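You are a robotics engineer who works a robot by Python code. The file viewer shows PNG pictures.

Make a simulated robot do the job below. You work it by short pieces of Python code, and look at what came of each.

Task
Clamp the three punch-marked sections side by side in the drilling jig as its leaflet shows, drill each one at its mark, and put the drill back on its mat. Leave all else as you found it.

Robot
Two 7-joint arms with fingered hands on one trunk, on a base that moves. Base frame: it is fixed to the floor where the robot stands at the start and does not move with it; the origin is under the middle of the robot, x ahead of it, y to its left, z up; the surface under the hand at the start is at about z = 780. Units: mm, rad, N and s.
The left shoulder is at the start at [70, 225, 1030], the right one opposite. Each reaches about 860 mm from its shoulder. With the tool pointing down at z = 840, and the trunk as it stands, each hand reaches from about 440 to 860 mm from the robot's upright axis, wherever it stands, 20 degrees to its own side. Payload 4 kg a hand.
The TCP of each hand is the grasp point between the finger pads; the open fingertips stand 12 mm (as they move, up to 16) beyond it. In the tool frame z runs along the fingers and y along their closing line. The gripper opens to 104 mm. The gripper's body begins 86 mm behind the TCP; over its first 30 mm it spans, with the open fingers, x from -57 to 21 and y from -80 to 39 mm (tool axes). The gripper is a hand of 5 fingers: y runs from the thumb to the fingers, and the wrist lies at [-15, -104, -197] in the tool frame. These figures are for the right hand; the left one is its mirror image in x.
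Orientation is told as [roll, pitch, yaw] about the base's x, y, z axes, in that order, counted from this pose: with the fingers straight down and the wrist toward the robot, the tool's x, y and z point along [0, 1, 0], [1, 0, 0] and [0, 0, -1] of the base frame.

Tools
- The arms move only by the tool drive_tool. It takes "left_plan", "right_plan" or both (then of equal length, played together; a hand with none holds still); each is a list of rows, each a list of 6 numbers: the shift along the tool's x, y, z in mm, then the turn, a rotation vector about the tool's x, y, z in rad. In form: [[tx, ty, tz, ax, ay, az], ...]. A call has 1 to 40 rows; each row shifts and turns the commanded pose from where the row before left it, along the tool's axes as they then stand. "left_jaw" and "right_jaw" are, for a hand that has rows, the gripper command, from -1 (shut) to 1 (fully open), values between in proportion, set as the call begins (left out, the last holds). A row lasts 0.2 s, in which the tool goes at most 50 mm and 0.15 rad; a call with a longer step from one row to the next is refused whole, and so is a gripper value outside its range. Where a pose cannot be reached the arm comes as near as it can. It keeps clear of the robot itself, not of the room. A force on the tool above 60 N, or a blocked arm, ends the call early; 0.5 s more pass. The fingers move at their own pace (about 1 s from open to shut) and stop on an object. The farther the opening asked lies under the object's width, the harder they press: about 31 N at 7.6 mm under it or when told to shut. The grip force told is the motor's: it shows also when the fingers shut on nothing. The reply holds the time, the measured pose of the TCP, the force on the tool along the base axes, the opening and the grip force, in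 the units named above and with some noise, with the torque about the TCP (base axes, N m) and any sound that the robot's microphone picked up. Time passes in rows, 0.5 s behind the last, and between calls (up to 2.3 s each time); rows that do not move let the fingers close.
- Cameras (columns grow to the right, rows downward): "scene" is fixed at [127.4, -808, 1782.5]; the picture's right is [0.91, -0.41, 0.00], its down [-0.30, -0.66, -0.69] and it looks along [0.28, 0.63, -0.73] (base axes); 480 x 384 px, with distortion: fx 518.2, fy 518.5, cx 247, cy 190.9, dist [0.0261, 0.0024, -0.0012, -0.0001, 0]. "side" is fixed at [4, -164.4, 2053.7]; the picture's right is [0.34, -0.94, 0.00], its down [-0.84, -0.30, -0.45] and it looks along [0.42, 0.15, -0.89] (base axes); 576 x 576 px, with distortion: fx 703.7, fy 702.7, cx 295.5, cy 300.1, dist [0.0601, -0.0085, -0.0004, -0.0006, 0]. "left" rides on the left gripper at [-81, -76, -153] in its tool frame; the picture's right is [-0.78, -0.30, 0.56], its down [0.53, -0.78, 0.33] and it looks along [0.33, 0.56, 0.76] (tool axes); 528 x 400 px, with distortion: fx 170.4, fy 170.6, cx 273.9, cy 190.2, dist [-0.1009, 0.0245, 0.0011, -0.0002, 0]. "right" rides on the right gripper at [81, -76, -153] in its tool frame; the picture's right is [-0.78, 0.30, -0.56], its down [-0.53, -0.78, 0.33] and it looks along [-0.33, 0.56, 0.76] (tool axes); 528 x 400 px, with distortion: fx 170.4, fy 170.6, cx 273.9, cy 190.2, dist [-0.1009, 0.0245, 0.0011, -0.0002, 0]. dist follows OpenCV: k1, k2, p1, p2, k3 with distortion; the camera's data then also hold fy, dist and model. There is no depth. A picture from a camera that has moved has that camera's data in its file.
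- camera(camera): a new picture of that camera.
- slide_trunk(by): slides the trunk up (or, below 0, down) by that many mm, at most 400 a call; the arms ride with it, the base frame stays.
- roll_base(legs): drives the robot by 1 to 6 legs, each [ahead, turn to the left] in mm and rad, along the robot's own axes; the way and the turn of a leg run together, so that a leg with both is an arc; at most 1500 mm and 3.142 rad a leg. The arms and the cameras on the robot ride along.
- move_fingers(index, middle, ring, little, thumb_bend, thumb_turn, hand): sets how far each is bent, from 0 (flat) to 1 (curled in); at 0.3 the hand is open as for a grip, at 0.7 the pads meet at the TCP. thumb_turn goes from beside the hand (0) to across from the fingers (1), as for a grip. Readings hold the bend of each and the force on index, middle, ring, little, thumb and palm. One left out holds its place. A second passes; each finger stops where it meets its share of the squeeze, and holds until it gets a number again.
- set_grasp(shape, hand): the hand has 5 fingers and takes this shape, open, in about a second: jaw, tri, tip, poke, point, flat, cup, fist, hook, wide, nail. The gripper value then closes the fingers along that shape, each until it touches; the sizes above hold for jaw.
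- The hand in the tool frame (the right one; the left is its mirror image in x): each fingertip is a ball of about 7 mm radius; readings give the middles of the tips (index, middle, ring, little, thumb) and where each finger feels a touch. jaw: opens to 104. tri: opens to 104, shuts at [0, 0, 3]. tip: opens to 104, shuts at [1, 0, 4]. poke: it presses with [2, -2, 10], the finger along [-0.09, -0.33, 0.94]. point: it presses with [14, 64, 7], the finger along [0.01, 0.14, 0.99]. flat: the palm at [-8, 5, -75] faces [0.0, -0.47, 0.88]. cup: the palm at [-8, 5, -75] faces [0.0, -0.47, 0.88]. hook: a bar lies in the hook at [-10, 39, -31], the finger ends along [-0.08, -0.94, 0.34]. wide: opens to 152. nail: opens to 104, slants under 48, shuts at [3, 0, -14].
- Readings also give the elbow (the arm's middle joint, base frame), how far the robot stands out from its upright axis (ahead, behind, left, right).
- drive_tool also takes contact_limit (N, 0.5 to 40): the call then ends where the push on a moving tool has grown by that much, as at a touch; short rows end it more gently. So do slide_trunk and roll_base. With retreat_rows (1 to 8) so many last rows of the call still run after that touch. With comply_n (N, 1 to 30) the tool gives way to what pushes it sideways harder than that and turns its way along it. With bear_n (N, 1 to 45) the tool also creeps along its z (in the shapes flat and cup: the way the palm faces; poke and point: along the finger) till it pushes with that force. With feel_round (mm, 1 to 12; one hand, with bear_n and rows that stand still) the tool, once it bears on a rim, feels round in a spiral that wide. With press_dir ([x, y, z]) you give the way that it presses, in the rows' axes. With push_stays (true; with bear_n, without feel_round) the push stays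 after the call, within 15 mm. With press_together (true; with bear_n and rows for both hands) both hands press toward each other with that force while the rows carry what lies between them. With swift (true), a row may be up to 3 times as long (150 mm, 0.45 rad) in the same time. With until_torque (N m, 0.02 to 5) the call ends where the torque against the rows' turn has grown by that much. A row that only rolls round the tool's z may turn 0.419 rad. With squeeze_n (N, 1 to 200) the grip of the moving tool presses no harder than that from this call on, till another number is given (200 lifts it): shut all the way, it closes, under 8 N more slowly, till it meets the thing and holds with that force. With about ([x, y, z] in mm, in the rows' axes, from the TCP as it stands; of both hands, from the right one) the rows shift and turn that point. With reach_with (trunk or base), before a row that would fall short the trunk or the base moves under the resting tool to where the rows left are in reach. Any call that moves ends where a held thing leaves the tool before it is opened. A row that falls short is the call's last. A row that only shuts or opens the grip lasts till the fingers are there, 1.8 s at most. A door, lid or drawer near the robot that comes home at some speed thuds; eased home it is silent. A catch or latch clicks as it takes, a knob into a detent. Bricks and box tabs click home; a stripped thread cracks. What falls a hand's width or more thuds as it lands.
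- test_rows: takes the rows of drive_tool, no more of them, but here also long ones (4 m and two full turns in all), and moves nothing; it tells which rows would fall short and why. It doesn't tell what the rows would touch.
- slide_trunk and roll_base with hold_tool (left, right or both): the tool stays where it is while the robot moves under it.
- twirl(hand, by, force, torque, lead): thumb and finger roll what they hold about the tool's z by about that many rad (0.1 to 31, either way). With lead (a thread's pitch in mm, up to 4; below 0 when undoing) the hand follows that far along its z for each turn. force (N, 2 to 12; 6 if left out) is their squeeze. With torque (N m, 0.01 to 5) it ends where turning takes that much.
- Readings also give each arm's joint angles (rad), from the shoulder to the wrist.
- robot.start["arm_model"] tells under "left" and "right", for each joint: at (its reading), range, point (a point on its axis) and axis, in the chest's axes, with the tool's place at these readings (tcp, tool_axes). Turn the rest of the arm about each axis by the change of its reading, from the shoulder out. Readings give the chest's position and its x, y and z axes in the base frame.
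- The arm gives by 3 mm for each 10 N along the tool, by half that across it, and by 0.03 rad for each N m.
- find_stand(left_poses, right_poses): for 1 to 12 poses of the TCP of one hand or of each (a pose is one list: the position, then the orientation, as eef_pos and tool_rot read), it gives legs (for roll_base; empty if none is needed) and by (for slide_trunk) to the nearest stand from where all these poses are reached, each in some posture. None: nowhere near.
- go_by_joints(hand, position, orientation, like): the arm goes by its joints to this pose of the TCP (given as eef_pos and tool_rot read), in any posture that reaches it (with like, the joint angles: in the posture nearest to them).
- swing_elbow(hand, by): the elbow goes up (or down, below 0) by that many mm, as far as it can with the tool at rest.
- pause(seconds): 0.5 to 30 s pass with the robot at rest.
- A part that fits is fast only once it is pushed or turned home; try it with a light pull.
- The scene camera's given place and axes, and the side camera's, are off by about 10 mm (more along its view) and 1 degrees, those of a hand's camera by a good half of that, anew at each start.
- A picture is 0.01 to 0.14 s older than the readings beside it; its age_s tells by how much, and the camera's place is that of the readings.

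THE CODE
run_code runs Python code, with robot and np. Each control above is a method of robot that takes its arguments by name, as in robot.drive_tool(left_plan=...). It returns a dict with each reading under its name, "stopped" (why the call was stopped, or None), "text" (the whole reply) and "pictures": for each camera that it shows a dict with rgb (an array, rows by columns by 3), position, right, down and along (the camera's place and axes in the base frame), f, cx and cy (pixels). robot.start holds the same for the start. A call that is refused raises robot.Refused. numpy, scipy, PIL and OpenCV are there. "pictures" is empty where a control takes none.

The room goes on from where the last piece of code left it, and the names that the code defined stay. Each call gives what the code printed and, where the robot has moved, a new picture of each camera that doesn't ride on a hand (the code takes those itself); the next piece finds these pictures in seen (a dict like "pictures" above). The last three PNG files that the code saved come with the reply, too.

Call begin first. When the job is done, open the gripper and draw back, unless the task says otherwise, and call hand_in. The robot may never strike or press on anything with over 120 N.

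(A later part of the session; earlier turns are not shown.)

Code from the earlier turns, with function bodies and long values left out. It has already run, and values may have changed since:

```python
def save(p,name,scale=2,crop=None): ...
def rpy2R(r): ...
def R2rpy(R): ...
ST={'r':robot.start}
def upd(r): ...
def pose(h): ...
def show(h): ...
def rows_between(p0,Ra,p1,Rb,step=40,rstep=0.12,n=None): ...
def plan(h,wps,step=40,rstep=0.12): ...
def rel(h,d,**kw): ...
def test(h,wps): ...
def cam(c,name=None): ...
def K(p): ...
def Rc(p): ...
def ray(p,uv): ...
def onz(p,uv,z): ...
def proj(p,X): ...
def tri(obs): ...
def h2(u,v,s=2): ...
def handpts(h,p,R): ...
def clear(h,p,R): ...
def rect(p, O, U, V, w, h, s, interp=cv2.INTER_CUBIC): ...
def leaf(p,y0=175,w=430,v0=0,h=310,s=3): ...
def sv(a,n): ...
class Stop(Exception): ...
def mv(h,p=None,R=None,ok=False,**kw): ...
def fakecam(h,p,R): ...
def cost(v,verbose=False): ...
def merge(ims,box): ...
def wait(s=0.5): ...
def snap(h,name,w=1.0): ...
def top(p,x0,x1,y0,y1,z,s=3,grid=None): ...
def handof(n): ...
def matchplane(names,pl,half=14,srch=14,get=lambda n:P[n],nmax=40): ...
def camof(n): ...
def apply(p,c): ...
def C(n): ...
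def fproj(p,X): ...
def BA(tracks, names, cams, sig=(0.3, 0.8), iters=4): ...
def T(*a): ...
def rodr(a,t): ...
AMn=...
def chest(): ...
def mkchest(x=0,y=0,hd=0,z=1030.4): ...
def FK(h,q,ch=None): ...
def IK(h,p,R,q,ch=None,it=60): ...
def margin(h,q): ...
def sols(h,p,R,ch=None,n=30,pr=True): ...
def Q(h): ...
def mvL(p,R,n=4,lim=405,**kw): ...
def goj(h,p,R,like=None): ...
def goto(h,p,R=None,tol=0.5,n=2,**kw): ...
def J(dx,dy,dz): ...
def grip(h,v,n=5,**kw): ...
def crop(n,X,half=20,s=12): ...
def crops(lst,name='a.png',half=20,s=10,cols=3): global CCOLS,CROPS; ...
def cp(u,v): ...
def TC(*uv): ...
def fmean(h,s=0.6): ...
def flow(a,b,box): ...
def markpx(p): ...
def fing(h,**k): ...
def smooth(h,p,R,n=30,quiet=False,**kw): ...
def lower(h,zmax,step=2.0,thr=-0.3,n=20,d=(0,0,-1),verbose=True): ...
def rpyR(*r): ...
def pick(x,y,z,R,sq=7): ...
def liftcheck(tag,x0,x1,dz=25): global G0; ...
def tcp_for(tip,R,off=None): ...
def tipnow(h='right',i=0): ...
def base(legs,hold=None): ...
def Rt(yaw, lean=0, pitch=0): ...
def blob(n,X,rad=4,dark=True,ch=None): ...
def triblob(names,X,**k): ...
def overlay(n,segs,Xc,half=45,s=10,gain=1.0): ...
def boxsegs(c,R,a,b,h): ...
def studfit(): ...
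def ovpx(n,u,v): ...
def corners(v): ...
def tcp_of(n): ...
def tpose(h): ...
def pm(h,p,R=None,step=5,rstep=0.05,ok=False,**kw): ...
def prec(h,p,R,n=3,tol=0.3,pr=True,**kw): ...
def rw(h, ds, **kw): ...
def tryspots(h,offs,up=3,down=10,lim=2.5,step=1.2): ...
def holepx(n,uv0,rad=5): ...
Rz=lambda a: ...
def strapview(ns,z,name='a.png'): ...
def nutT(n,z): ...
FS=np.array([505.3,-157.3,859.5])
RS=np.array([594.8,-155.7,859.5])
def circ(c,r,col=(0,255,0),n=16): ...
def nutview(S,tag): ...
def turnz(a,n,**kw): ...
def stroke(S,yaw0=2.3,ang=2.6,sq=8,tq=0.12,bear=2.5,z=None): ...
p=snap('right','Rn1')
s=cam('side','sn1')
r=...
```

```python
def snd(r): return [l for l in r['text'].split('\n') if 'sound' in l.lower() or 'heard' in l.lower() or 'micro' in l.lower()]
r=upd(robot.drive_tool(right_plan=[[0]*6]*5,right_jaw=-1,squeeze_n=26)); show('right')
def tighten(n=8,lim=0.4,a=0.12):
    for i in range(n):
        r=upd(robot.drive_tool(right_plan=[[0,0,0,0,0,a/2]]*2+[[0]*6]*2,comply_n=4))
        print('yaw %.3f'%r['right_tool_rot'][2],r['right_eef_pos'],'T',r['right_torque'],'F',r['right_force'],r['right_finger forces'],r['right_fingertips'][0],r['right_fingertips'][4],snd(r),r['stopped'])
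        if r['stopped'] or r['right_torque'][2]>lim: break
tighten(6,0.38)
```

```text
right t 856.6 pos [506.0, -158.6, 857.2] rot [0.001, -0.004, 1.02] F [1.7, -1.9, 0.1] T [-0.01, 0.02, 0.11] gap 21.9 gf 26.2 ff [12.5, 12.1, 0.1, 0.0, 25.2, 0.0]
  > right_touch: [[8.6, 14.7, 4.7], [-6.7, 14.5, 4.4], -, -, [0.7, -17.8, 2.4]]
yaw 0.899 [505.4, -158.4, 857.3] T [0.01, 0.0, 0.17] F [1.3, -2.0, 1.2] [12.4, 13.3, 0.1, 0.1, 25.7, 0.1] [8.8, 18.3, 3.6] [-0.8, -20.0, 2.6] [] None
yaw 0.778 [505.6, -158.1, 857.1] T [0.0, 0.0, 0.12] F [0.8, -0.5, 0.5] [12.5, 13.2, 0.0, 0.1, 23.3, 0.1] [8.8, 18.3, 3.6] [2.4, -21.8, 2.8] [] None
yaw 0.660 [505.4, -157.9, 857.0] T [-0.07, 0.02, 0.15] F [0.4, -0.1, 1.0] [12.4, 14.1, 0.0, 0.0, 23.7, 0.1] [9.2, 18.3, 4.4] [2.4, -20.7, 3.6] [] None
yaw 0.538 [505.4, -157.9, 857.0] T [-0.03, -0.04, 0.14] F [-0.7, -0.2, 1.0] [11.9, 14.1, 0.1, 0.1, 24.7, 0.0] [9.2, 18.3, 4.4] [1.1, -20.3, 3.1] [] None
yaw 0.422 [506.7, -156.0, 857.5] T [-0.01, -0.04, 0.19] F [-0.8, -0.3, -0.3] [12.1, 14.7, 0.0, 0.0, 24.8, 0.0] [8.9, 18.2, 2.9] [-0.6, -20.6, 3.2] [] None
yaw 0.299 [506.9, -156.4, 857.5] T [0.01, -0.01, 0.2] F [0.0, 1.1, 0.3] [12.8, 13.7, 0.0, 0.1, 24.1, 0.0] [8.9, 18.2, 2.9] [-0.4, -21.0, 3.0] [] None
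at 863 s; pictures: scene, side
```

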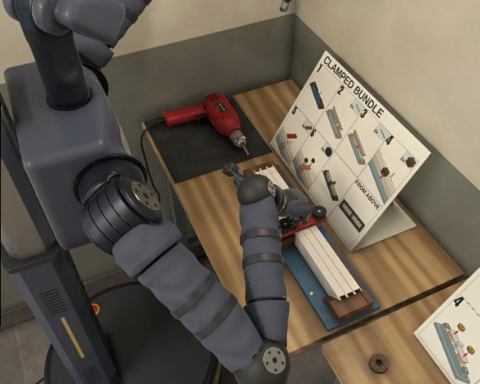

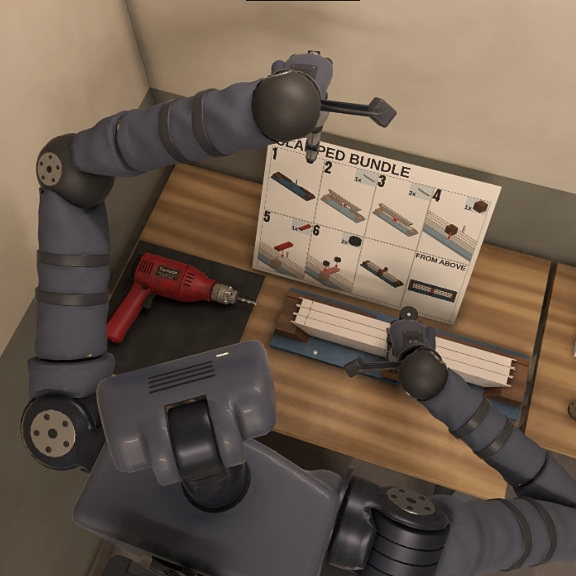

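```python
tighten(5,0.38)
```

```text
yaw 0.183 [507.1, -156.3, 857.4] T [-0.01, 0.01, 0.18] F [1.1, 0.1, 1.2] [12.4, 14.5, 0.0, 0.0, 23.9, 0.0] [8.9, 18.2, 2.9] [0.8, -20.8, 2.8] [] None
yaw 0.061 [506.4, -156.6, 857.8] T [-0.02, 0.04, 0.2] F [0.2, 0.7, 0.1] [12.2, 14.1, 0.1, 0.0, 23.7, 0.0] [8.9, 18.2, 2.9] [0.8, -20.8, 2.8] [] None
yaw -0.057 [506.5, -156.5, 857.6] T [0.0, 0.02, 0.22] F [-0.3, 1.1, 0.1] [12.2, 14.1, 0.0, 0.0, 24.4, 0.1] [8.9, 18.2, 2.9] [1.2, -21.9, 2.9] [] None
yaw -0.176 [506.6, -156.5, 857.7] T [-0.04, 0.02, 0.28] F [0.4, 0.4, 0.7] [12.0, 14.2, 0.0, 0.1, 24.3, 0.0] [8.9, 18.2, 2.9] [1.2, -21.9, 2.9] [] None
yaw -0.295 [506.5, -155.9, 858.4] T [0.02, -0.02, 0.27] F [-0.1, 1.8, 0.9] [13.7, 14.9, 0.0, 0.1, 25.3, 0.0] [8.6, 17.2, 3.8] [-1.0, -20.7, 3.0] [] None
at 868 s; pictures: scene, side
```

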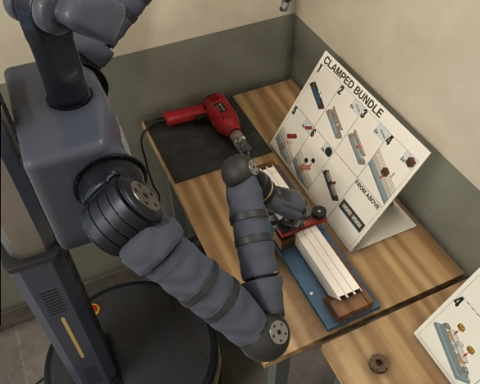

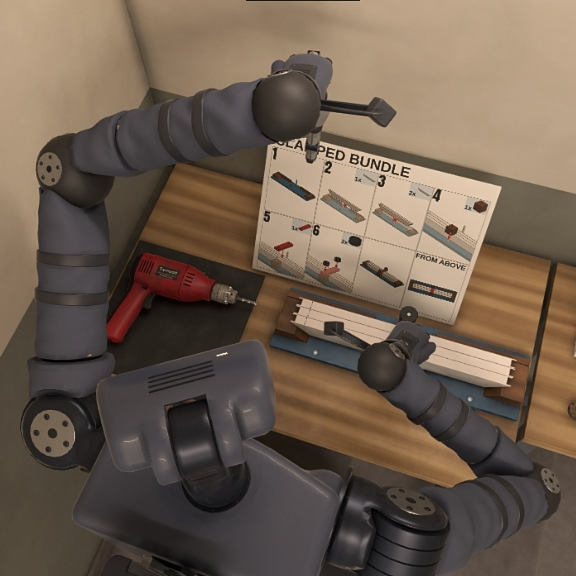

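```python
def tonut(S,yaw=2.2,z=858):
    r=upd(robot.drive_tool(right_plan=[[0]*6]*4,right_jaw=-0.1))
    p=pose('right')[0]
    mv('right',(p[0],p[1],885),None,quiet=True)
    y0=R2rpy(pose('right')[1])[2]
    mv('right',((p[0]+S[0])/2,(p[1]+S[1])/2,885),Rt((y0+yaw)/2,0),quiet=True)
    mv('right',(S[0],S[1],885),Rt(yaw,0),quiet=True)
    mv('right',(S[0],S[1],z+2),Rt(yaw,0),contact_limit=5,quiet=True)
    wait(0.5)
    mv('right',(S[0],S[1],z),Rt(yaw,0),contact_limit=5)
    r=upd(robot.drive_tool(right_plan=[[0]*6]*6,right_jaw=-1,squeeze_n=26)); show('right')
tonut(RS)
tighten(8,0.33,a=0.16)
```

```text
right t 878.1 pos [596.4, -155.0, 857.1] rot [0.003, 0.005, 2.203] F [0.0, 0.5, -0.4] T [-0.02, -0.01, -0.03] gap 47.3 gf 0.1 ff [0.0, 0.0, 0.0, 0.0, 0.0, 0.0]
right t 880.1 pos [596.7, -154.3, 859.4] rot [0.003, 0.005, 2.203] F [-0.1, -0.3, 0.1] T [-0.01, 0.02, 0.02] gap 23.3 gf 25.7 ff [11.0, 11.6, 0.0, 0.0, 23.5, 0.0]
  > right_touch: [[8.1, 16.2, 3.7], [-6.6, 15.2, 4.1], -, -, [-0.2, -16.1, 2.8]]
yaw 2.048 [594.3, -155.1, 858.0] T [0.04, 0.02, 0.25] F [-2.1, -2.3, 0.2] [12.4, 13.9, 0.1, 0.1, 26.3, 0.0] [8.9, 18.6, 2.5] [-3.1, -20.6, 1.6] [] None
yaw 1.893 [596.3, -155.0, 858.8] T [-0.02, 0.02, 0.33] F [1.1, -1.6, -0.3] [14.6, 10.8, 0.0, 0.0, 26.9, 0.0] [8.9, 18.6, 2.5] [-4.5, -21.0, 2.3] [] None
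yaw 1.738 [594.6, -154.5, 858.3] T [0.01, 0.0, 0.42] F [0.4, -2.0, 0.1] [13.8, 13.1, 0.0, 0.0, 24.6, 0.0] [8.9, 18.2, 2.9] [3.0, -20.9, 3.4] [] None
at 883 s; pictures: scene, side
```

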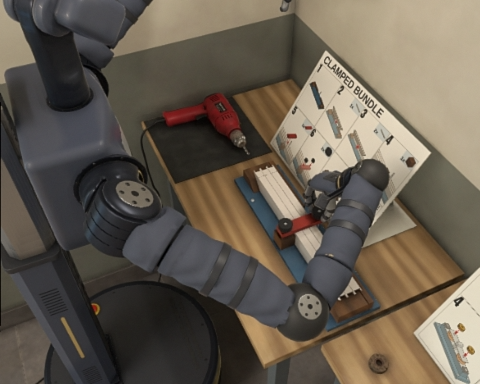

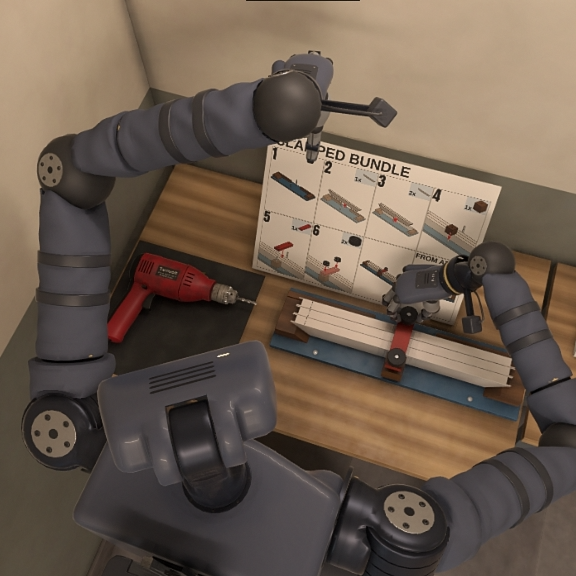

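```python
tighten(2,0.5,a=0.1)
tonut(FS,z=857.5)
tighten(10,0.5,a=0.14)
```

```text
yaw 1.642 [594.3, -154.5, 858.5] T [0.02, -0.02, 0.36] F [-2.0, -2.8, -0.8] [13.9, 13.3, 0.0, 0.0, 25.0, 0.0] [8.9, 18.2, 2.9] [2.0, -20.9, 3.4] [] None
yaw 1.545 [595.0, -155.5, 857.4] T [0.01, 0.01, 0.44] F [-3.2, -2.5, -0.3] [14.7, 13.8, 0.0, 0.0, 26.0, 0.0] [8.9, 18.2, 2.9] [1.7, -21.3, 3.4] [] None
right t 892.1 pos [506.8, -158.4, 855.2] rot [0.003, -0.001, 2.202] F [0.8, 0.5, 0.7] T [-0.01, 0.04, -0.03] gap 46.7 gf 0.1 ff [0.0, 0.0, 0.1, 0.1, 0.0, 0.0]
right t 894.5 pos [506.6, -158.3, 855.3] rot [0.003, -0.003, 2.202] F [-0.4, -0.1, 0.1] T [0.04, 0.03, 0.03] gap 25.7 gf 18.8 ff [7.2, 8.1, 0.0, 0.0, 16.2, 0.1]
  > right_touch: [[7.1, 14.7, 4.0], [-7.5, 16.2, 3.3], -, -, [0.0, -16.4, 2.7]]
yaw 2.068 [505.0, -158.7, 857.7] T [0.06, 0.03, 0.21] F [-3.6, -0.5, 0.2] [13.6, 13.7, 0.0, 0.1, 24.0, 0.0] [8.8, 19.7, 3.3] [-3.0, -20.9, 2.5] [] None
yaw 1.934 [504.9, -158.6, 857.7] T [0.0, 0.02, 0.24] F [-2.1, 0.7, 1.4] [14.2, 13.1, 0.0, 0.0, 24.0, 0.0] [8.8, 19.7, 3.3] [-2.2, -20.8, 1.6] [] None
yaw 1.803 [504.6, -158.6, 857.6] T [-0.02, 0.02, 0.45] F [-3.9, -0.2, 1.1] [15.6, 13.2, 0.0, 0.1, 25.6, 0.1] [8.8, 19.7, 3.3] [-2.5, -20.0, 1.7] [] None
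yaw 1.657 [499.3, -151.5, 854.6] T [0.05, 0.0, 0.11] F [-8.9, 11.9, -0.3] [0.0, 11.8, 0.0, 0.0, 17.0, 0.0] [7.9, 9.9, 1.4] [14.1, 5.0, -6.0] [] None
yaw 1.517 [497.5, -145.1, 856.6] T [-0.01, 0.03, 0.14] F [-2.6, 11.9, -1.6] [0.0, 11.3, 0.0, 0.1, 0.1, 0.0] [5.9, 10.2, 4.2] [10.7, 4.9, -4.0] [] None
STOPPED: stopped in row 3 (right hand): the held thing left the tool; the commanded pose is now the measured one
yaw 1.411 [497.2, -139.4, 855.8] T [0.0, 0.02, 0.12] F [0.8, 9.1, -2.8] [0.0, 9.1, 0.0, 0.1, 0.0, 0.1] [10.8, 11.1, 4.4] [11.3, 4.7, -3.1] [] stopped in row 3 (right hand): the held thing left the tool; the commanded pose is now the measured one
at 902 s; pictures: scene, side
```

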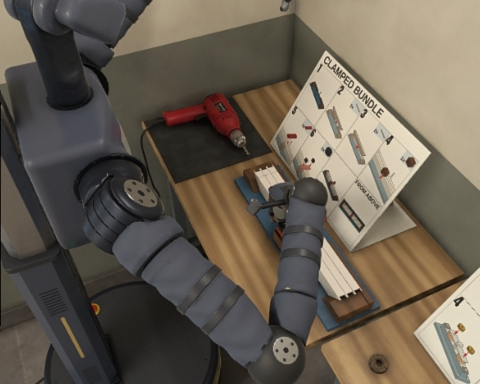

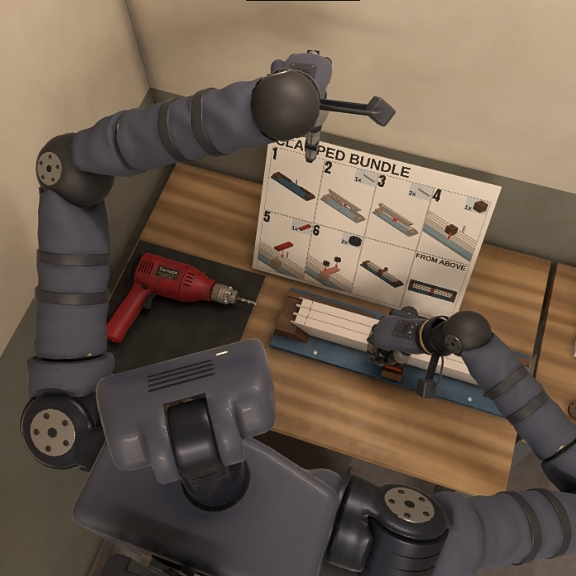

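```python
rel('right',(0,4,0)) if False else None
p=pose('right')[0]
mv('right',p+np.array([0,4,0]),None,ok=True)
p=pose('right')[0]
mv('right',p+np.array([0,0,35]),None,ok=True,contact_limit=8)
grip('right',-0.1)
p=snap('right','Rn2'); save(p,'a.png',2)
```

```text
right t 902.2 pos [496.7, -137.6, 855.4] rot [0.013, -0.011, 1.409] F [0.0, 5.5, -2.9] T [0.01, 0.03, 0.04] gap 1.2 gf 25.7 ff [0.0, 13.7, 0.0, 0.0, 0.1, 0.0]
  > right_touch: [-, [-7.6, 6.2, -1.2], -, -, -]
right t 904.1 pos [497.4, -140.9, 892.0] rot [0.007, -0.009, 1.41] F [0.0, 0.9, -0.4] T [0.01, -0.02, 0.0] gap 0.0 gf 25.9 ff [0.0, 0.0, 0.0, 0.1, 0.0, 0.0]
right t 906.2 pos [499.3, -141.8, 892.3] rot [0.007, -0.009, 1.41] F [0.0, 0.3, -0.4] T [-0.01, 0.01, 0.01] gap 45.1 gf 0.0 ff [0.0, 0.1, 0.1, 0.1, 0.0, 0.0]
[0.52, 0.52, 0.95, 0.96, 0.53, 1.0] [[9.4, 29.8, 3.9], [-9.0, 31.1, 4.1], [-25.1, -6.6, -55.0], [-37.0, -8.5, -61.7], [0.1, -31.0, 3.4]]
at 907 s; pictures: scene, side, a.png
```

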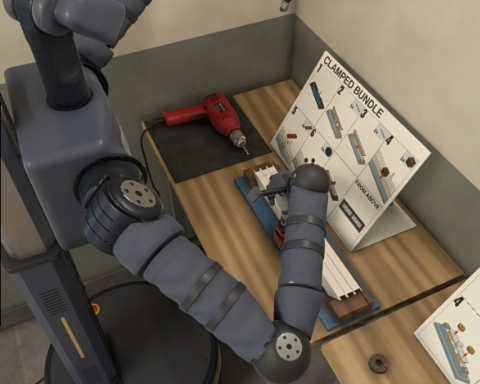

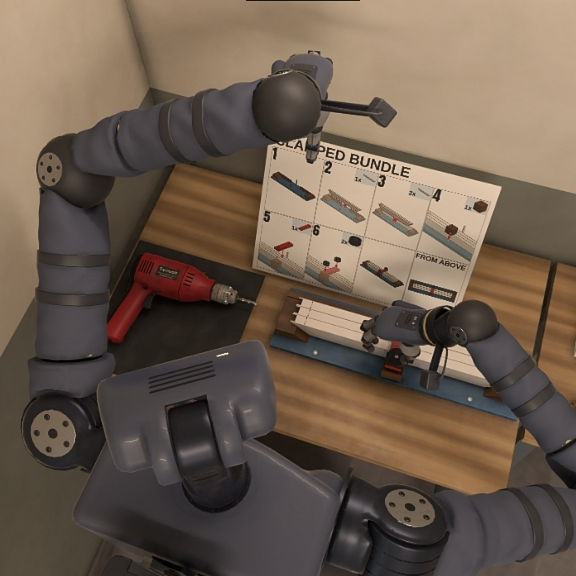

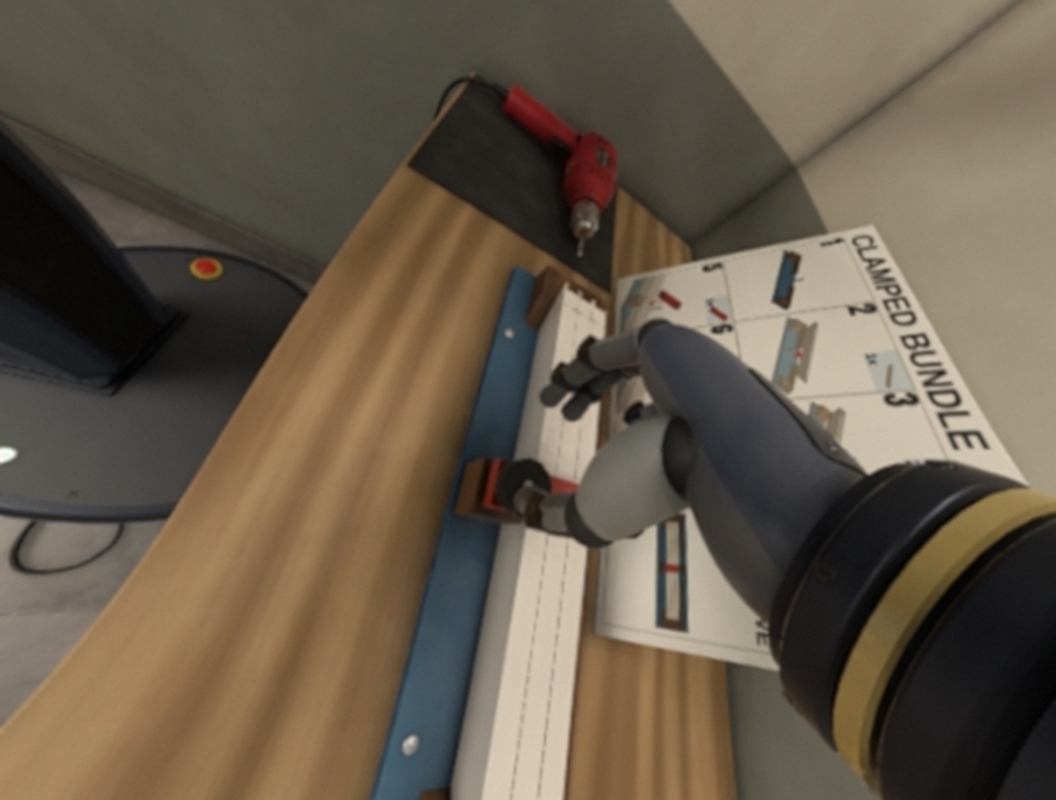

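```python
def tonut(S,yaw=2.2,z=858,sq=200):
    r=upd(robot.drive_tool(right_plan=[[0]*6]*4,right_jaw=-0.1))
    p=pose('right')[0]
    mv('right',(p[0],p[1],888),None,quiet=True)
    y0=R2rpy(pose('right')[1])[2]
    mv('right',((p[0]+S[0])/2,(p[1]+S[1])/2,888),Rt((y0+yaw)/2,0),quiet=True)
    mv('right',(S[0],S[1],885),Rt(yaw,0),quiet=True); wait(0.6)
    mv('right',(S[0],S[1],z+2),Rt(yaw,0),contact_limit=5,quiet=True)
    wait(0.6)
    mv('right',(S[0],S[1],z),Rt(yaw,0),contact_limit=5)
    r=upd(robot.drive_tool(right_plan=[[0]*6]*8,right_jaw=-1,squeeze_n=sq)); show('right'); print(r['right_fingertips'])
def tighten(n=8,lim=0.4,a=0.12):
    for i in range(n):
        r=upd(robot.drive_tool(right_plan=[[0,0,0,0,0,a/2]]*2+[[0]*6]*2,comply_n=4))
        print('yaw %.3f'%r['right_tool_rot'][2],r['right_eef_pos'],'T',r['right_torque'],'F',r['right_force'],r['right_finger forces'],r['right_fingertips'][0],r['right_fingertips'][4],snd(r),r['stopped'])
        if r['stopped'] or r['right_torque'][2]>lim or abs(r['right_fingertips'][4][0])>5: break
tonut(FS,yaw=1.5,z=857.5)
tighten(6,0.45,a=0.08)
```

```text
right t 913.2 pos [506.4, -155.8, 859.3] rot [0.002, 0.001, 1.497] F [0.1, 0.2, -0.3] T [0.01, -0.01, -0.02] gap 45.1 gf 0.1 ff [0.1, 0.0, 0.0, 0.0, 0.0, 0.1]
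right t 915.5 pos [506.7, -158.5, 858.2] rot [0.003, 0.0, 1.504] F [-0.8, -2.5, -0.3] T [-0.02, -0.01, 0.03] gap 21.8 gf 31.6 ff [12.9, 11.3, 0.0, 0.0, 28.6, 0.0]
  > right_touch: [[6.6, 15.3, 4.5], [-8.6, 14.7, 2.6], -, -, [-0.1, -16.2, 2.6]]
[[9.3, 18.4, 3.8], [-9.3, 18.9, 3.3], [-24.6, -5.6, -65.3], [-35.7, -6.3, -70.4], [-1.0, -19.6, 2.3]]
yaw 1.426 [505.5, -157.7, 857.3] T [0.0, -0.01, 0.08] F [-2.0, -3.7, 0.5] [13.1, 12.6, 0.0, 0.0, 30.3, 0.0] [10.9, 19.6, 4.0] [-3.4, -20.5, 3.1] [] None
yaw 1.350 [505.2, -157.6, 857.4] T [-0.03, 0.02, 0.25] F [-3.2, -1.4, 0.9] [16.5, 13.4, 0.0, 0.1, 31.3, 0.0] [8.9, 17.4, 4.0] [-5.0, -19.6, 2.9] [] None
yaw 1.282 [504.8, -157.4, 857.4] T [0.03, 0.03, 0.4] F [-2.6, -1.6, 0.3] [17.6, 13.1, 0.0, 0.1, 32.5, 0.1] [8.0, 19.5, 3.9] [-4.4, -20.0, 4.1] [] None
yaw 1.207 [507.7, -158.0, 858.2] T [0.0, 0.01, 0.37] F [2.5, -1.1, -0.1] [19.2, 11.3, 0.1, 0.0, 31.6, 0.1] [7.2, 19.1, 4.4] [-2.8, -21.2, 3.1] [] None
yaw 1.128 [508.0, -158.5, 858.1] T [0.07, 0.01, 0.38] F [3.2, -2.9, 0.1] [20.1, 10.2, 0.1, 0.0, 31.3, 0.0] [8.0, 20.0, 4.9] [-3.9, -20.2, 1.8] [] None
yaw 1.056 [509.2, -159.7, 858.5] T [0.09, -0.01, 0.41] F [4.6, -3.4, 0.7] [21.7, 9.7, 0.1, 0.1, 33.3, 0.0] [10.7, 18.4, 3.5] [-3.7, -18.9, 2.3] [] None
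at 922 s; pictures: scene, side
```

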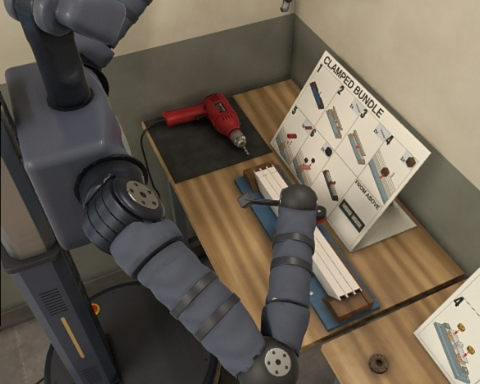

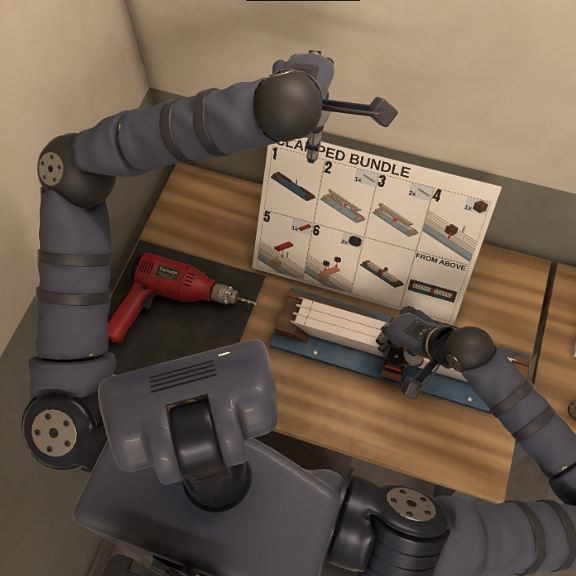

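```python
p=snap('right','Rn3',0.5)
tighten(4,0.55,a=0.1)
q=snap('right','Rn4',0.5)
def cr(p,c,h=30,s=8):
    import cv2
    a=p['rgb'][int(c[1]-h):int(c[1]+h),int(c[0]-h):int(c[0]+h)].astype(float)
    a=np.clip((a/255)**0.55*255*1.2,0,255).astype(np.uint8)
    return cv2.resize(a,None,fx=s,fy=s,interpolation=cv2.INTER_CUBIC)
sv(np.hstack([cr(p,(275,228)),cr(q,(275,228))]),'a.png')
```

```text
yaw 0.973 [508.9, -159.5, 858.5] T [0.09, 0.0, 0.55] F [2.9, -3.3, 1.5] [22.4, 10.7, 0.0, 0.0, 35.1, 0.0] [10.7, 18.4, 3.5] [-4.8, -18.3, 2.3] [] None
yaw 0.892 [508.7, -159.5, 858.5] T [0.07, -0.08, 0.52] F [2.5, -2.0, 0.7] [23.4, 12.2, 0.0, 0.0, 35.2, 0.0] [10.7, 18.4, 3.5] [-6.1, -19.7, 2.2] [] None
at 925 s; pictures: scene, side, a.png
```

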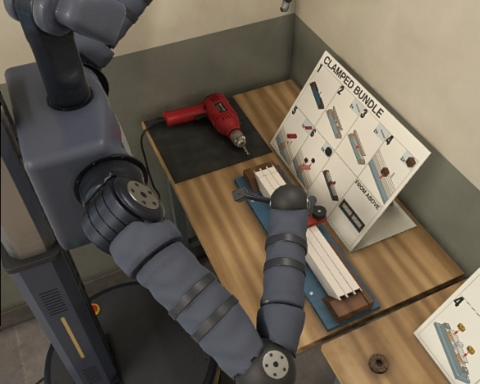

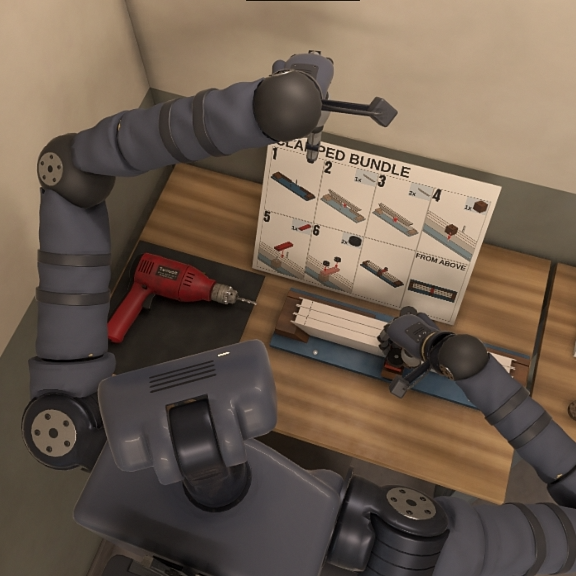

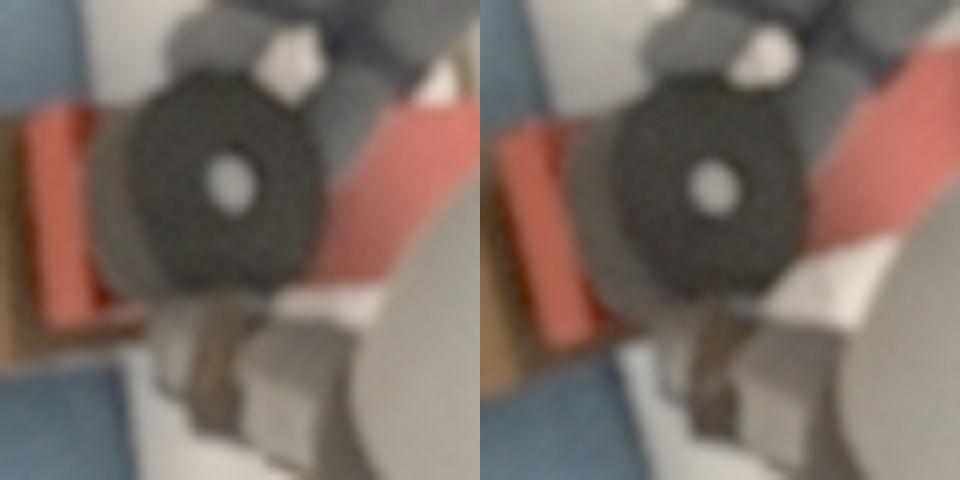

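```python
tonut(RS,yaw=1.9,z=857.5)
tighten(9,0.52,a=0.09)
```

```text
right t 933.5 pos [594.2, -155.7, 859.0] rot [0.001, 0.003, 1.904] F [0.0, 0.4, -0.7] T [-0.01, -0.01, 0.01] gap 47.1 gf 0.0 ff [0.1, 0.0, 0.1, 0.0, 0.1, 0.0]
right t 935.9 pos [593.5, -155.4, 857.3] rot [-0.004, -0.002, 1.904] F [-3.6, -2.9, 0.8] T [-0.08, -0.02, 0.02] gap 22.7 gf 31.4 ff [14.7, 13.8, 0.0, 0.0, 28.7, 0.0]
  > right_touch: [[7.6, 15.8, 3.9], [-8.6, 15.5, 2.9], -, -, [0.5, -16.5, 2.7]]
[[8.4, 17.5, 3.4], [-9.2, 18.9, 2.4], [-25.5, -5.8, -65.0], [-36.2, -6.2, -69.5], [0.9, -21.0, 3.4]]
yaw 1.812 [592.9, -156.1, 857.0] T [-0.03, 0.0, 0.13] F [-5.1, -2.6, 0.9] [13.6, 15.9, 0.0, 0.0, 29.3, 0.0] [8.2, 18.1, 4.4] [-1.8, -21.3, 3.0] [] None
yaw 1.730 [591.6, -155.7, 858.9] T [-0.01, -0.02, 0.22] F [-4.0, -2.4, 0.9] [13.6, 16.7, 0.1, 0.0, 28.3, 0.0] [7.9, 17.2, 3.6] [-2.9, -20.9, 2.5] [] None
yaw 1.640 [591.2, -155.3, 858.9] T [0.0, 0.03, 0.32] F [-3.5, -2.5, -0.5] [14.7, 15.9, 0.0, 0.1, 28.5, 0.0] [7.8, 17.6, 2.7] [-3.6, -20.2, 3.5] [] None
yaw 1.560 [592.7, -155.8, 858.0] T [0.01, -0.02, 0.33] F [-0.3, -1.0, 0.0] [17.9, 17.4, 0.0, 0.0, 31.6, 0.0] [10.2, 15.1, 3.1] [-2.6, -20.7, 2.7] [] None
yaw 1.475 [589.4, -150.5, 857.0] T [-0.05, 0.01, 0.08] F [-2.9, 15.9, -7.1] [10.3, 10.0, 0.0, 0.0, 0.0, 0.0] [7.3, 12.3, 2.2] [14.8, 5.2, -7.9] [] None
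at 942 s; pictures: scene, side
```

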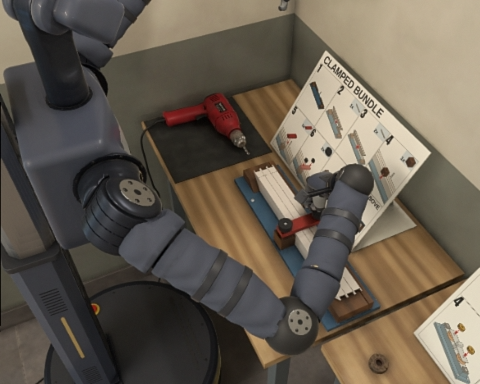

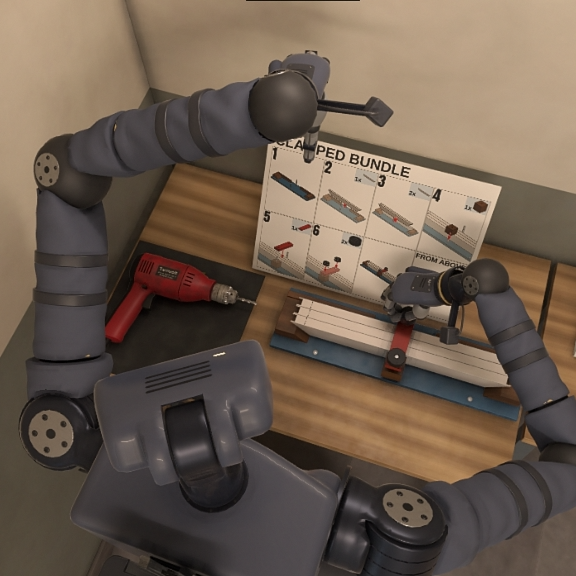

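```python
p=pose('right')[0]
mv('right',p+np.array([0,6,0]),None,ok=True)
p=pose('right')[0]
mv('right',p+np.array([0,0,32]),None,ok=True,contact_limit=8)
yaw=1.7; tx=Rt(yaw,0)[:,0]
tonut(RS-2.5*tx,yaw=yaw,z=857.5)
def tighten2(n=8,lim=0.4,a=0.12):
    for i in range(n):
        r=upd(robot.drive_tool(right_plan=[[0,0,0,0,0,a/2]]*2+[[0]*6]*2,about=[2.5,0,0]))
        print('yaw %.3f'%r['right_tool_rot'][2],r['right_eef_pos'],'T',r['right_torque'],'F',r['right_force'],r['right_finger forces'],r['right_fingertips'][0],r['right_fingertips'][4],snd(r),r['stopped'])
        ff=r['right_finger forces']
        if r['stopped'] or r['right_torque'][2]>lim or abs(r['right_fingertips'][4][0])>6 or np.linalg.norm(r['right_force'])>12: break
tighten2(8,0.5,a=0.08)
```

```text
STOPPED: stopped in row 1 (right hand): the held thing left the tool; the commanded pose is now the measured one
right t 943.8 pos [592.7, -142.4, 858.7] rot [0.002, -0.014, 1.47] F [2.2, 11.7, -2.5] T [0.05, 0.0, 0.1] gap 4.2 gf 31.6 ff [0.0, 10.7, 0.1, 0.0, 0.1, 0.0]
  > right_touch: [-, [-7.6, 3.7, 2.8], -, -, -]
right t 945.6 pos [592.8, -147.7, 891.4] rot [0.002, -0.01, 1.468] F [0.1, 0.6, -0.6] T [-0.01, 0.02, -0.04] gap 0.0 gf 31.1 ff [0.1, 0.0, 0.1, 0.0, 0.0, 0.1]
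right t 952.4 pos [600.1, -154.4, 857.2] rot [-0.002, 0.001, 1.7] F [0.5, -0.1, -0.7] T [0.0, 0.02, 0.01] gap 47.1 gf 0.0 ff [0.0, 0.1, 0.0, 0.1, 0.1, 0.0]
right t 955.4 pos [599.2, -156.0, 857.0] rot [-0.002, 0.001, 1.7] F [2.6, -0.2, -0.3] T [0.04, 0.05, 0.05] gap 22.6 gf 30.8 ff [14.3, 12.7, 0.0, 0.0, 25.8, 0.0]
  > right_touch: [[8.5, 18.2, 4.7], [-8.0, 13.2, 2.3], -, -, [1.3, -15.2, 1.9]]
[[10.5, 21.4, 3.8], [-8.7, 17.2, 4.0], [-25.2, -5.3, -64.7], [-37.0, -4.9, -70.7], [-1.0, -19.1, 2.5]]
yaw 1.627 [598.8, -156.1, 857.0] T [0.05, 0.02, 0.18] F [2.3, -0.9, 0.8] [14.3, 12.9, 0.0, 0.0, 27.3, 0.0] [10.5, 21.4, 3.8] [-1.8, -19.0, 2.7] [] None
yaw 1.554 [599.6, -157.1, 857.4] T [0.03, 0.01, 0.26] F [1.1, 0.6, -0.3] [17.7, 12.1, 0.0, 0.1, 27.3, 0.0] [10.5, 21.4, 3.8] [-1.4, -19.0, 1.9] [] None
yaw 1.460 [601.7, -157.4, 857.5] T [0.04, -0.03, 0.18] F [9.0, 0.0, 0.0] [16.3, 15.9, 0.1, 0.0, 26.1, 0.0] [7.4, 22.0, 4.7] [0.3, -19.1, 1.7] [] None
yaw 1.386 [601.3, -157.7, 857.5] T [0.07, -0.02, 0.23] F [7.3, 2.2, 0.6] [16.3, 14.2, 0.1, 0.0, 26.1, 0.1] [8.9, 22.0, 3.9] [-0.8, -19.1, 2.0] [] None
yaw 1.310 [601.0, -158.0, 857.6] T [0.07, -0.03, 0.26] F [6.2, 1.8, 0.4] [16.5, 13.6, 0.1, 0.0, 26.6, 0.0] [8.3, 20.9, 4.1] [-2.9, -18.6, 2.2] [] None
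yaw 1.224 [601.2, -159.8, 856.1] T [0.07, -0.06, 0.16] F [11.0, -0.7, -0.5] [14.7, 9.6, 0.1, 0.0, 26.3, 0.0] [6.3, 22.2, 3.4] [-2.0, -17.5, 1.5] [] None
yaw 1.139 [604.3, -162.1, 856.2] T [0.04, -0.06, 0.2] F [13.0, -4.5, -0.1] [17.5, 4.5, 0.0, 0.1, 26.2, 0.0] [7.6, 21.4, 3.5] [0.7, -16.4, 1.5] [] None
at 962 s; pictures: scene, side
```

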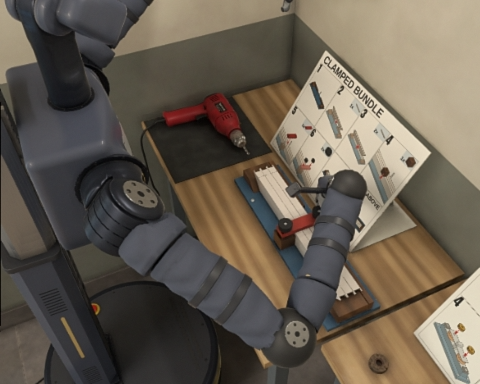

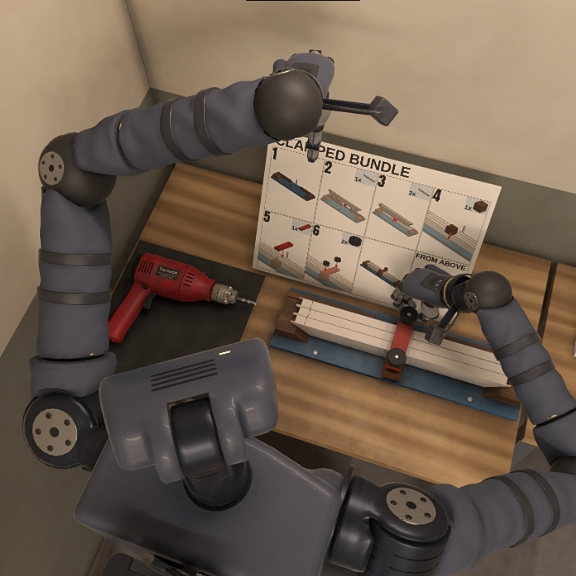

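```python
yaw=1.5; tx=Rt(yaw,0)[:,0]
tonut(RS-1.0*tx,yaw=yaw,z=857.0)
def tighten3(n=8,lim=0.4,a=0.12,S=RS):
    for i in range(n):
        r=upd(robot.drive_tool(right_plan=[[0,0,0,0,0,a/2]]*2+[[0]*6]*2,comply_n=3))
        d=(np.array(r['right_eef_pos'])-S)/1000; Tn=r['right_torque'][2]+np.cross(d,r['right_force'])[2]
        print('yaw %.3f'%r['right_tool_rot'][2],r['right_eef_pos'],'Tn %.2f'%Tn,'F',r['right_force'],r['right_finger forces'],r['right_fingertips'][0],r['right_fingertips'][1],r['right_fingertips'][4],snd(r),r['stopped'])
        if r['stopped'] or Tn>lim or abs(r['right_fingertips'][4][0])>6 or np.linalg.norm(r['right_force'])>10: break
tighten3(8,0.48,a=0.08)
```

```text
right t 970.2 pos [597.2, -155.7, 857.8] rot [0.001, 0.006, 1.503] F [1.1, 0.0, 0.5] T [0.01, -0.01, 0.0] gap 47.1 gf 0.1 ff [0.0, 0.1, 0.1, 0.1, 0.0, 0.0]
right t 972.9 pos [597.9, -156.6, 858.2] rot [0.003, 0.005, 1.499] F [2.2, 0.1, -0.3] T [0.07, -0.02, -0.13] gap 20.9 gf 30.6 ff [14.3, 15.7, 0.0, 0.1, 29.4, 0.0]
  > right_touch: [[8.9, 15.4, 4.2], [-6.1, 14.8, 4.4], -, -, [0.6, -15.7, 2.8]]
[[11.3, 19.3, 3.6], [-8.2, 17.6, 4.1], [-25.0, -5.4, -65.2], [-36.5, -6.4, -70.1], [-0.1, -20.2, 2.4]]
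yaw 1.424 [597.3, -155.8, 858.2] Tn 0.10 F [1.2, -0.5, 0.1] [15.9, 15.1, 0.0, 0.0, 30.6, 0.0] [11.3, 19.3, 3.6] [-7.9, 18.9, 3.1] [-1.2, -19.5, 3.0] [] None
yaw 1.354 [597.3, -155.9, 858.2] Tn 0.22 F [0.6, 0.3, 1.0] [16.5, 14.7, 0.1, 0.1, 31.3, 0.0] [10.1, 19.3, 3.7] [-6.7, 19.0, 4.2] [-2.1, -20.4, 2.7] [] None
yaw 1.274 [598.9, -156.4, 857.3] Tn 0.34 F [3.7, -1.2, -0.4] [21.5, 13.5, 0.0, 0.0, 33.0, 0.0] [8.3, 20.0, 4.0] [-8.3, 16.5, 3.0] [-1.5, -20.2, 2.8] [] None
yaw 1.206 [599.0, -156.5, 857.4] Tn 0.45 F [1.7, -0.8, 0.3] [21.4, 11.9, 0.1, 0.0, 33.5, 0.0] [8.3, 20.0, 4.0] [-8.3, 16.5, 3.0] [-1.9, -20.2, 3.4] [] None
yaw 1.140 [598.9, -156.7, 857.4] Tn 0.47 F [2.4, -0.8, 0.8] [22.2, 11.6, 0.0, 0.1, 33.8, 0.0] [8.3, 20.0, 4.0] [-8.3, 16.5, 3.0] [-1.9, -20.2, 3.4] [] None
yaw 1.075 [598.6, -156.9, 857.4] Tn 0.48 F [2.9, -1.1, -0.2] [22.3, 12.0, 0.1, 0.0, 33.7, 0.0] [8.3, 20.0, 4.0] [-8.3, 16.5, 3.0] [-1.9, -20.2, 3.4] [] None
yaw 1.011 [598.1, -156.8, 855.8] Tn 0.46 F [2.5, -2.4, -0.5] [22.6, 9.9, 0.0, 0.0, 34.4, 0.1] [10.1, 19.5, 3.3] [-10.1, 16.2, 2.7] [-3.3, -20.2, 2.0] [] None
yaw 0.950 [598.2, -156.9, 855.9] Tn 0.52 F [-0.6, -3.2, -0.2] [22.9, 9.4, 0.0, 0.1, 34.4, 0.0] [10.1, 19.5, 3.3] [-10.1, 16.2, 2.7] [-4.1, -20.3, 1.9] [] None
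at 982 s; pictures: scene, side
```

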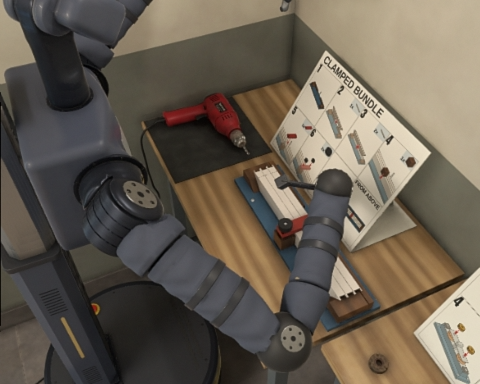

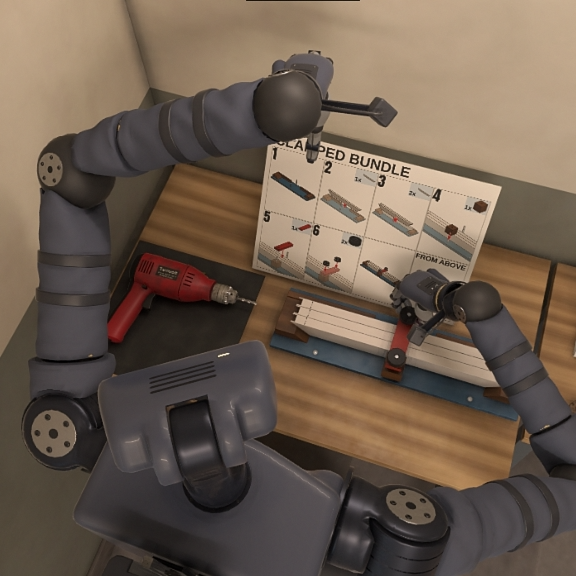

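```python
r=upd(robot.drive_tool(right_plan=[[0]*6]*5,right_jaw=-0.1))
p=pose('right')[0]
mv('right',(p[0]-5,p[1],895),None,quiet=True)
smooth('right',(555,-60,890),Rt(0.6,0),n=14)
p=snap('right','Rm1'); save(p,'a.png',2)
smooth('right',(545,60,890),Rt(0.7,0),n=12)
p=snap('right','Rm2'); save(p,'b.png',2)
s=cam('side','sm2'); c=cam('scene','cm2')
print(Q('right'),ST['r']['right_elbow'])
```

```text
right t 987.6 pos [555.3, -61.3, 889.7] rot [0.001, 0.002, 0.601] F [0.5, 0.2, 0.2] T [0.0, 0.01, 0.0] gap 47.3 gf 0.0 ff [0.0, 0.0, 0.0, 0.0, 0.1, 0.0]
right t 991.2 pos [546.5, 60.8, 890.1] rot [-0.004, 0.0, 0.699] F [-0.3, 0.3, -0.4] T [-0.03, 0.01, 0.02] gap 47.3 gf 0.1 ff [0.1, 0.1, 0.1, 0.0, 0.0, 0.0]
[ 0.997  0.281 -1.122  1.998  0.693 -1.527  0.698] [434.7, -301.6, 962.0]
at 992 s; pictures: scene, side, a.png, b.png
```

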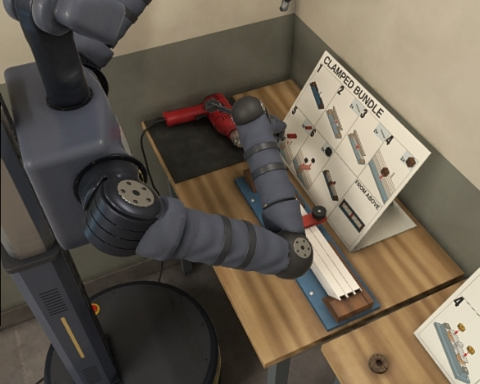

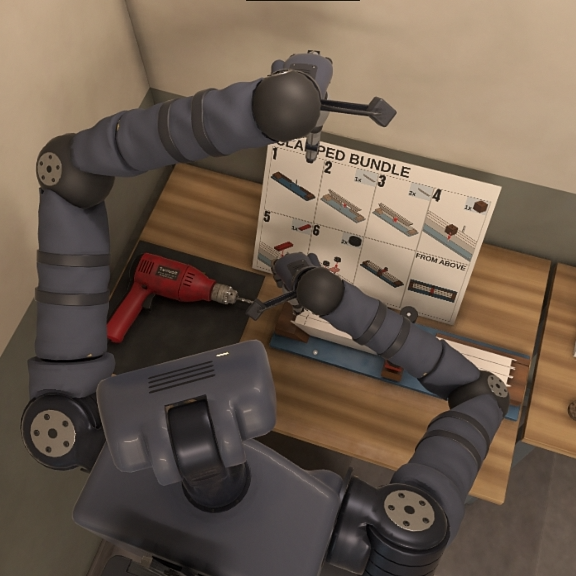

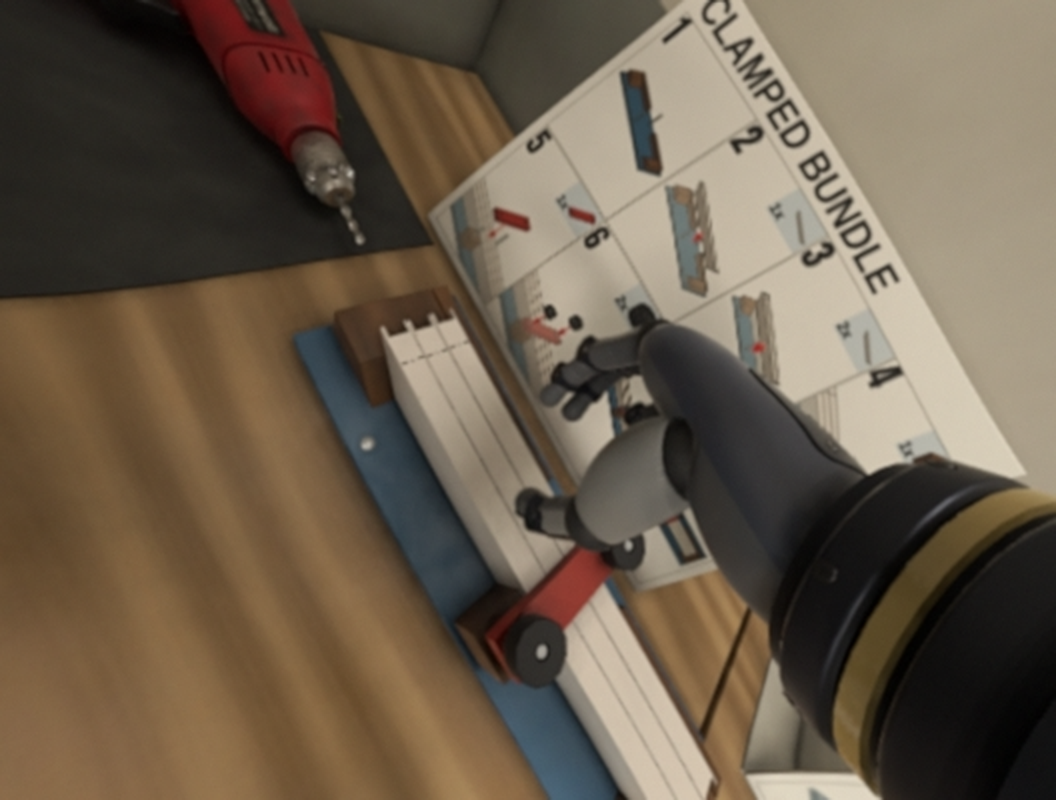

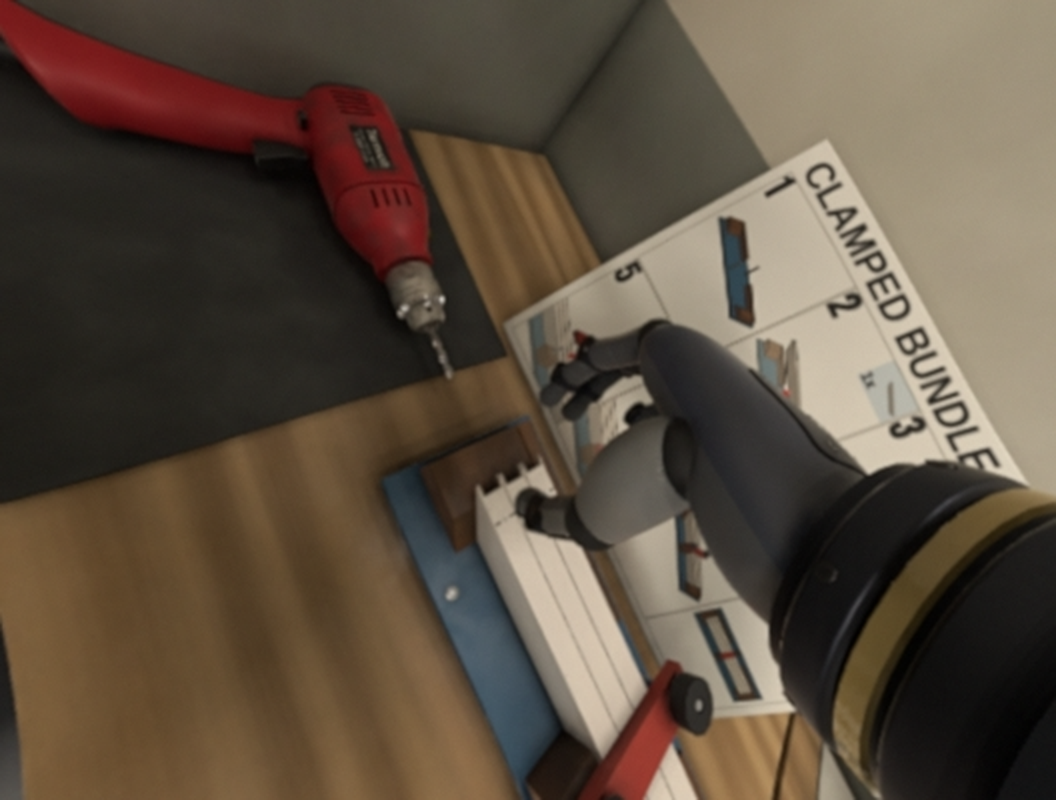

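```python
test('right',[((560,170,910),Rt(0.8,0)),((560,260,920),Rt(0.9,0))])
test('right',[((560,170,910),Rt(0.8,0)),((500,260,920),Rt(1.4,0))])
for h in ('left','right'): print(AMn[h]['rg'])
print(AMn['right']['pt'],AMn['right']['at'])
sv(top(C('sm2'),320,680,60,450,815,3,grid=20),'a.png')
sv(top(C('Rm2'),320,680,60,450,815,3,grid=20),'b.png')
```

```text
every row is in reach
right fingertips at the last pose, as now bent (base frame): [[572.0, 289.0, 917.0], [586.0, 277.0, 917.0], [575.0, 238.0, 976.0], [583.0, 230.0, 983.0], [540.0, 234.0, 918.0]]
every row is in reach
right fingertips at the last pose, as now bent (base frame): [[496.0, 291.0, 918.0], [514.0, 287.0, 918.0], [524.0, 248.0, 976.0], [534.0, 245.0, 983.0], [494.0, 228.0, 918.0]]
[[-1.152  2.967]
 [-0.401  2.566]
 [-2.566  2.566]
 [ 0.035  2.513]
 [-2.862  2.862]
 [-2.007  2.007]
 [-3.002  3.002]]
[[-1.152  2.967]
 [-0.401  2.566]
 [-2.566  2.566]
 [ 0.035  2.513]
 [-2.862  2.862]
 [-2.007  2.007]
 [-3.002  3.002]]
[[  69.8 -155.1    0.1]
 [  69.8 -225.1    0.1]
 [ 165.6 -249.4    4.9]
 [ 393.7 -287.5   22.3]
 [ 421.8 -195.3   53.2]
 [ 439.4    5.5  114.9]
 [ 472.5    5.5   71. ]] [ 1.621  0.248 -1.275  1.71  -2.132  1.755 -1.821]
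at 992 s; pictures: scene, side, a.png, b.png
```

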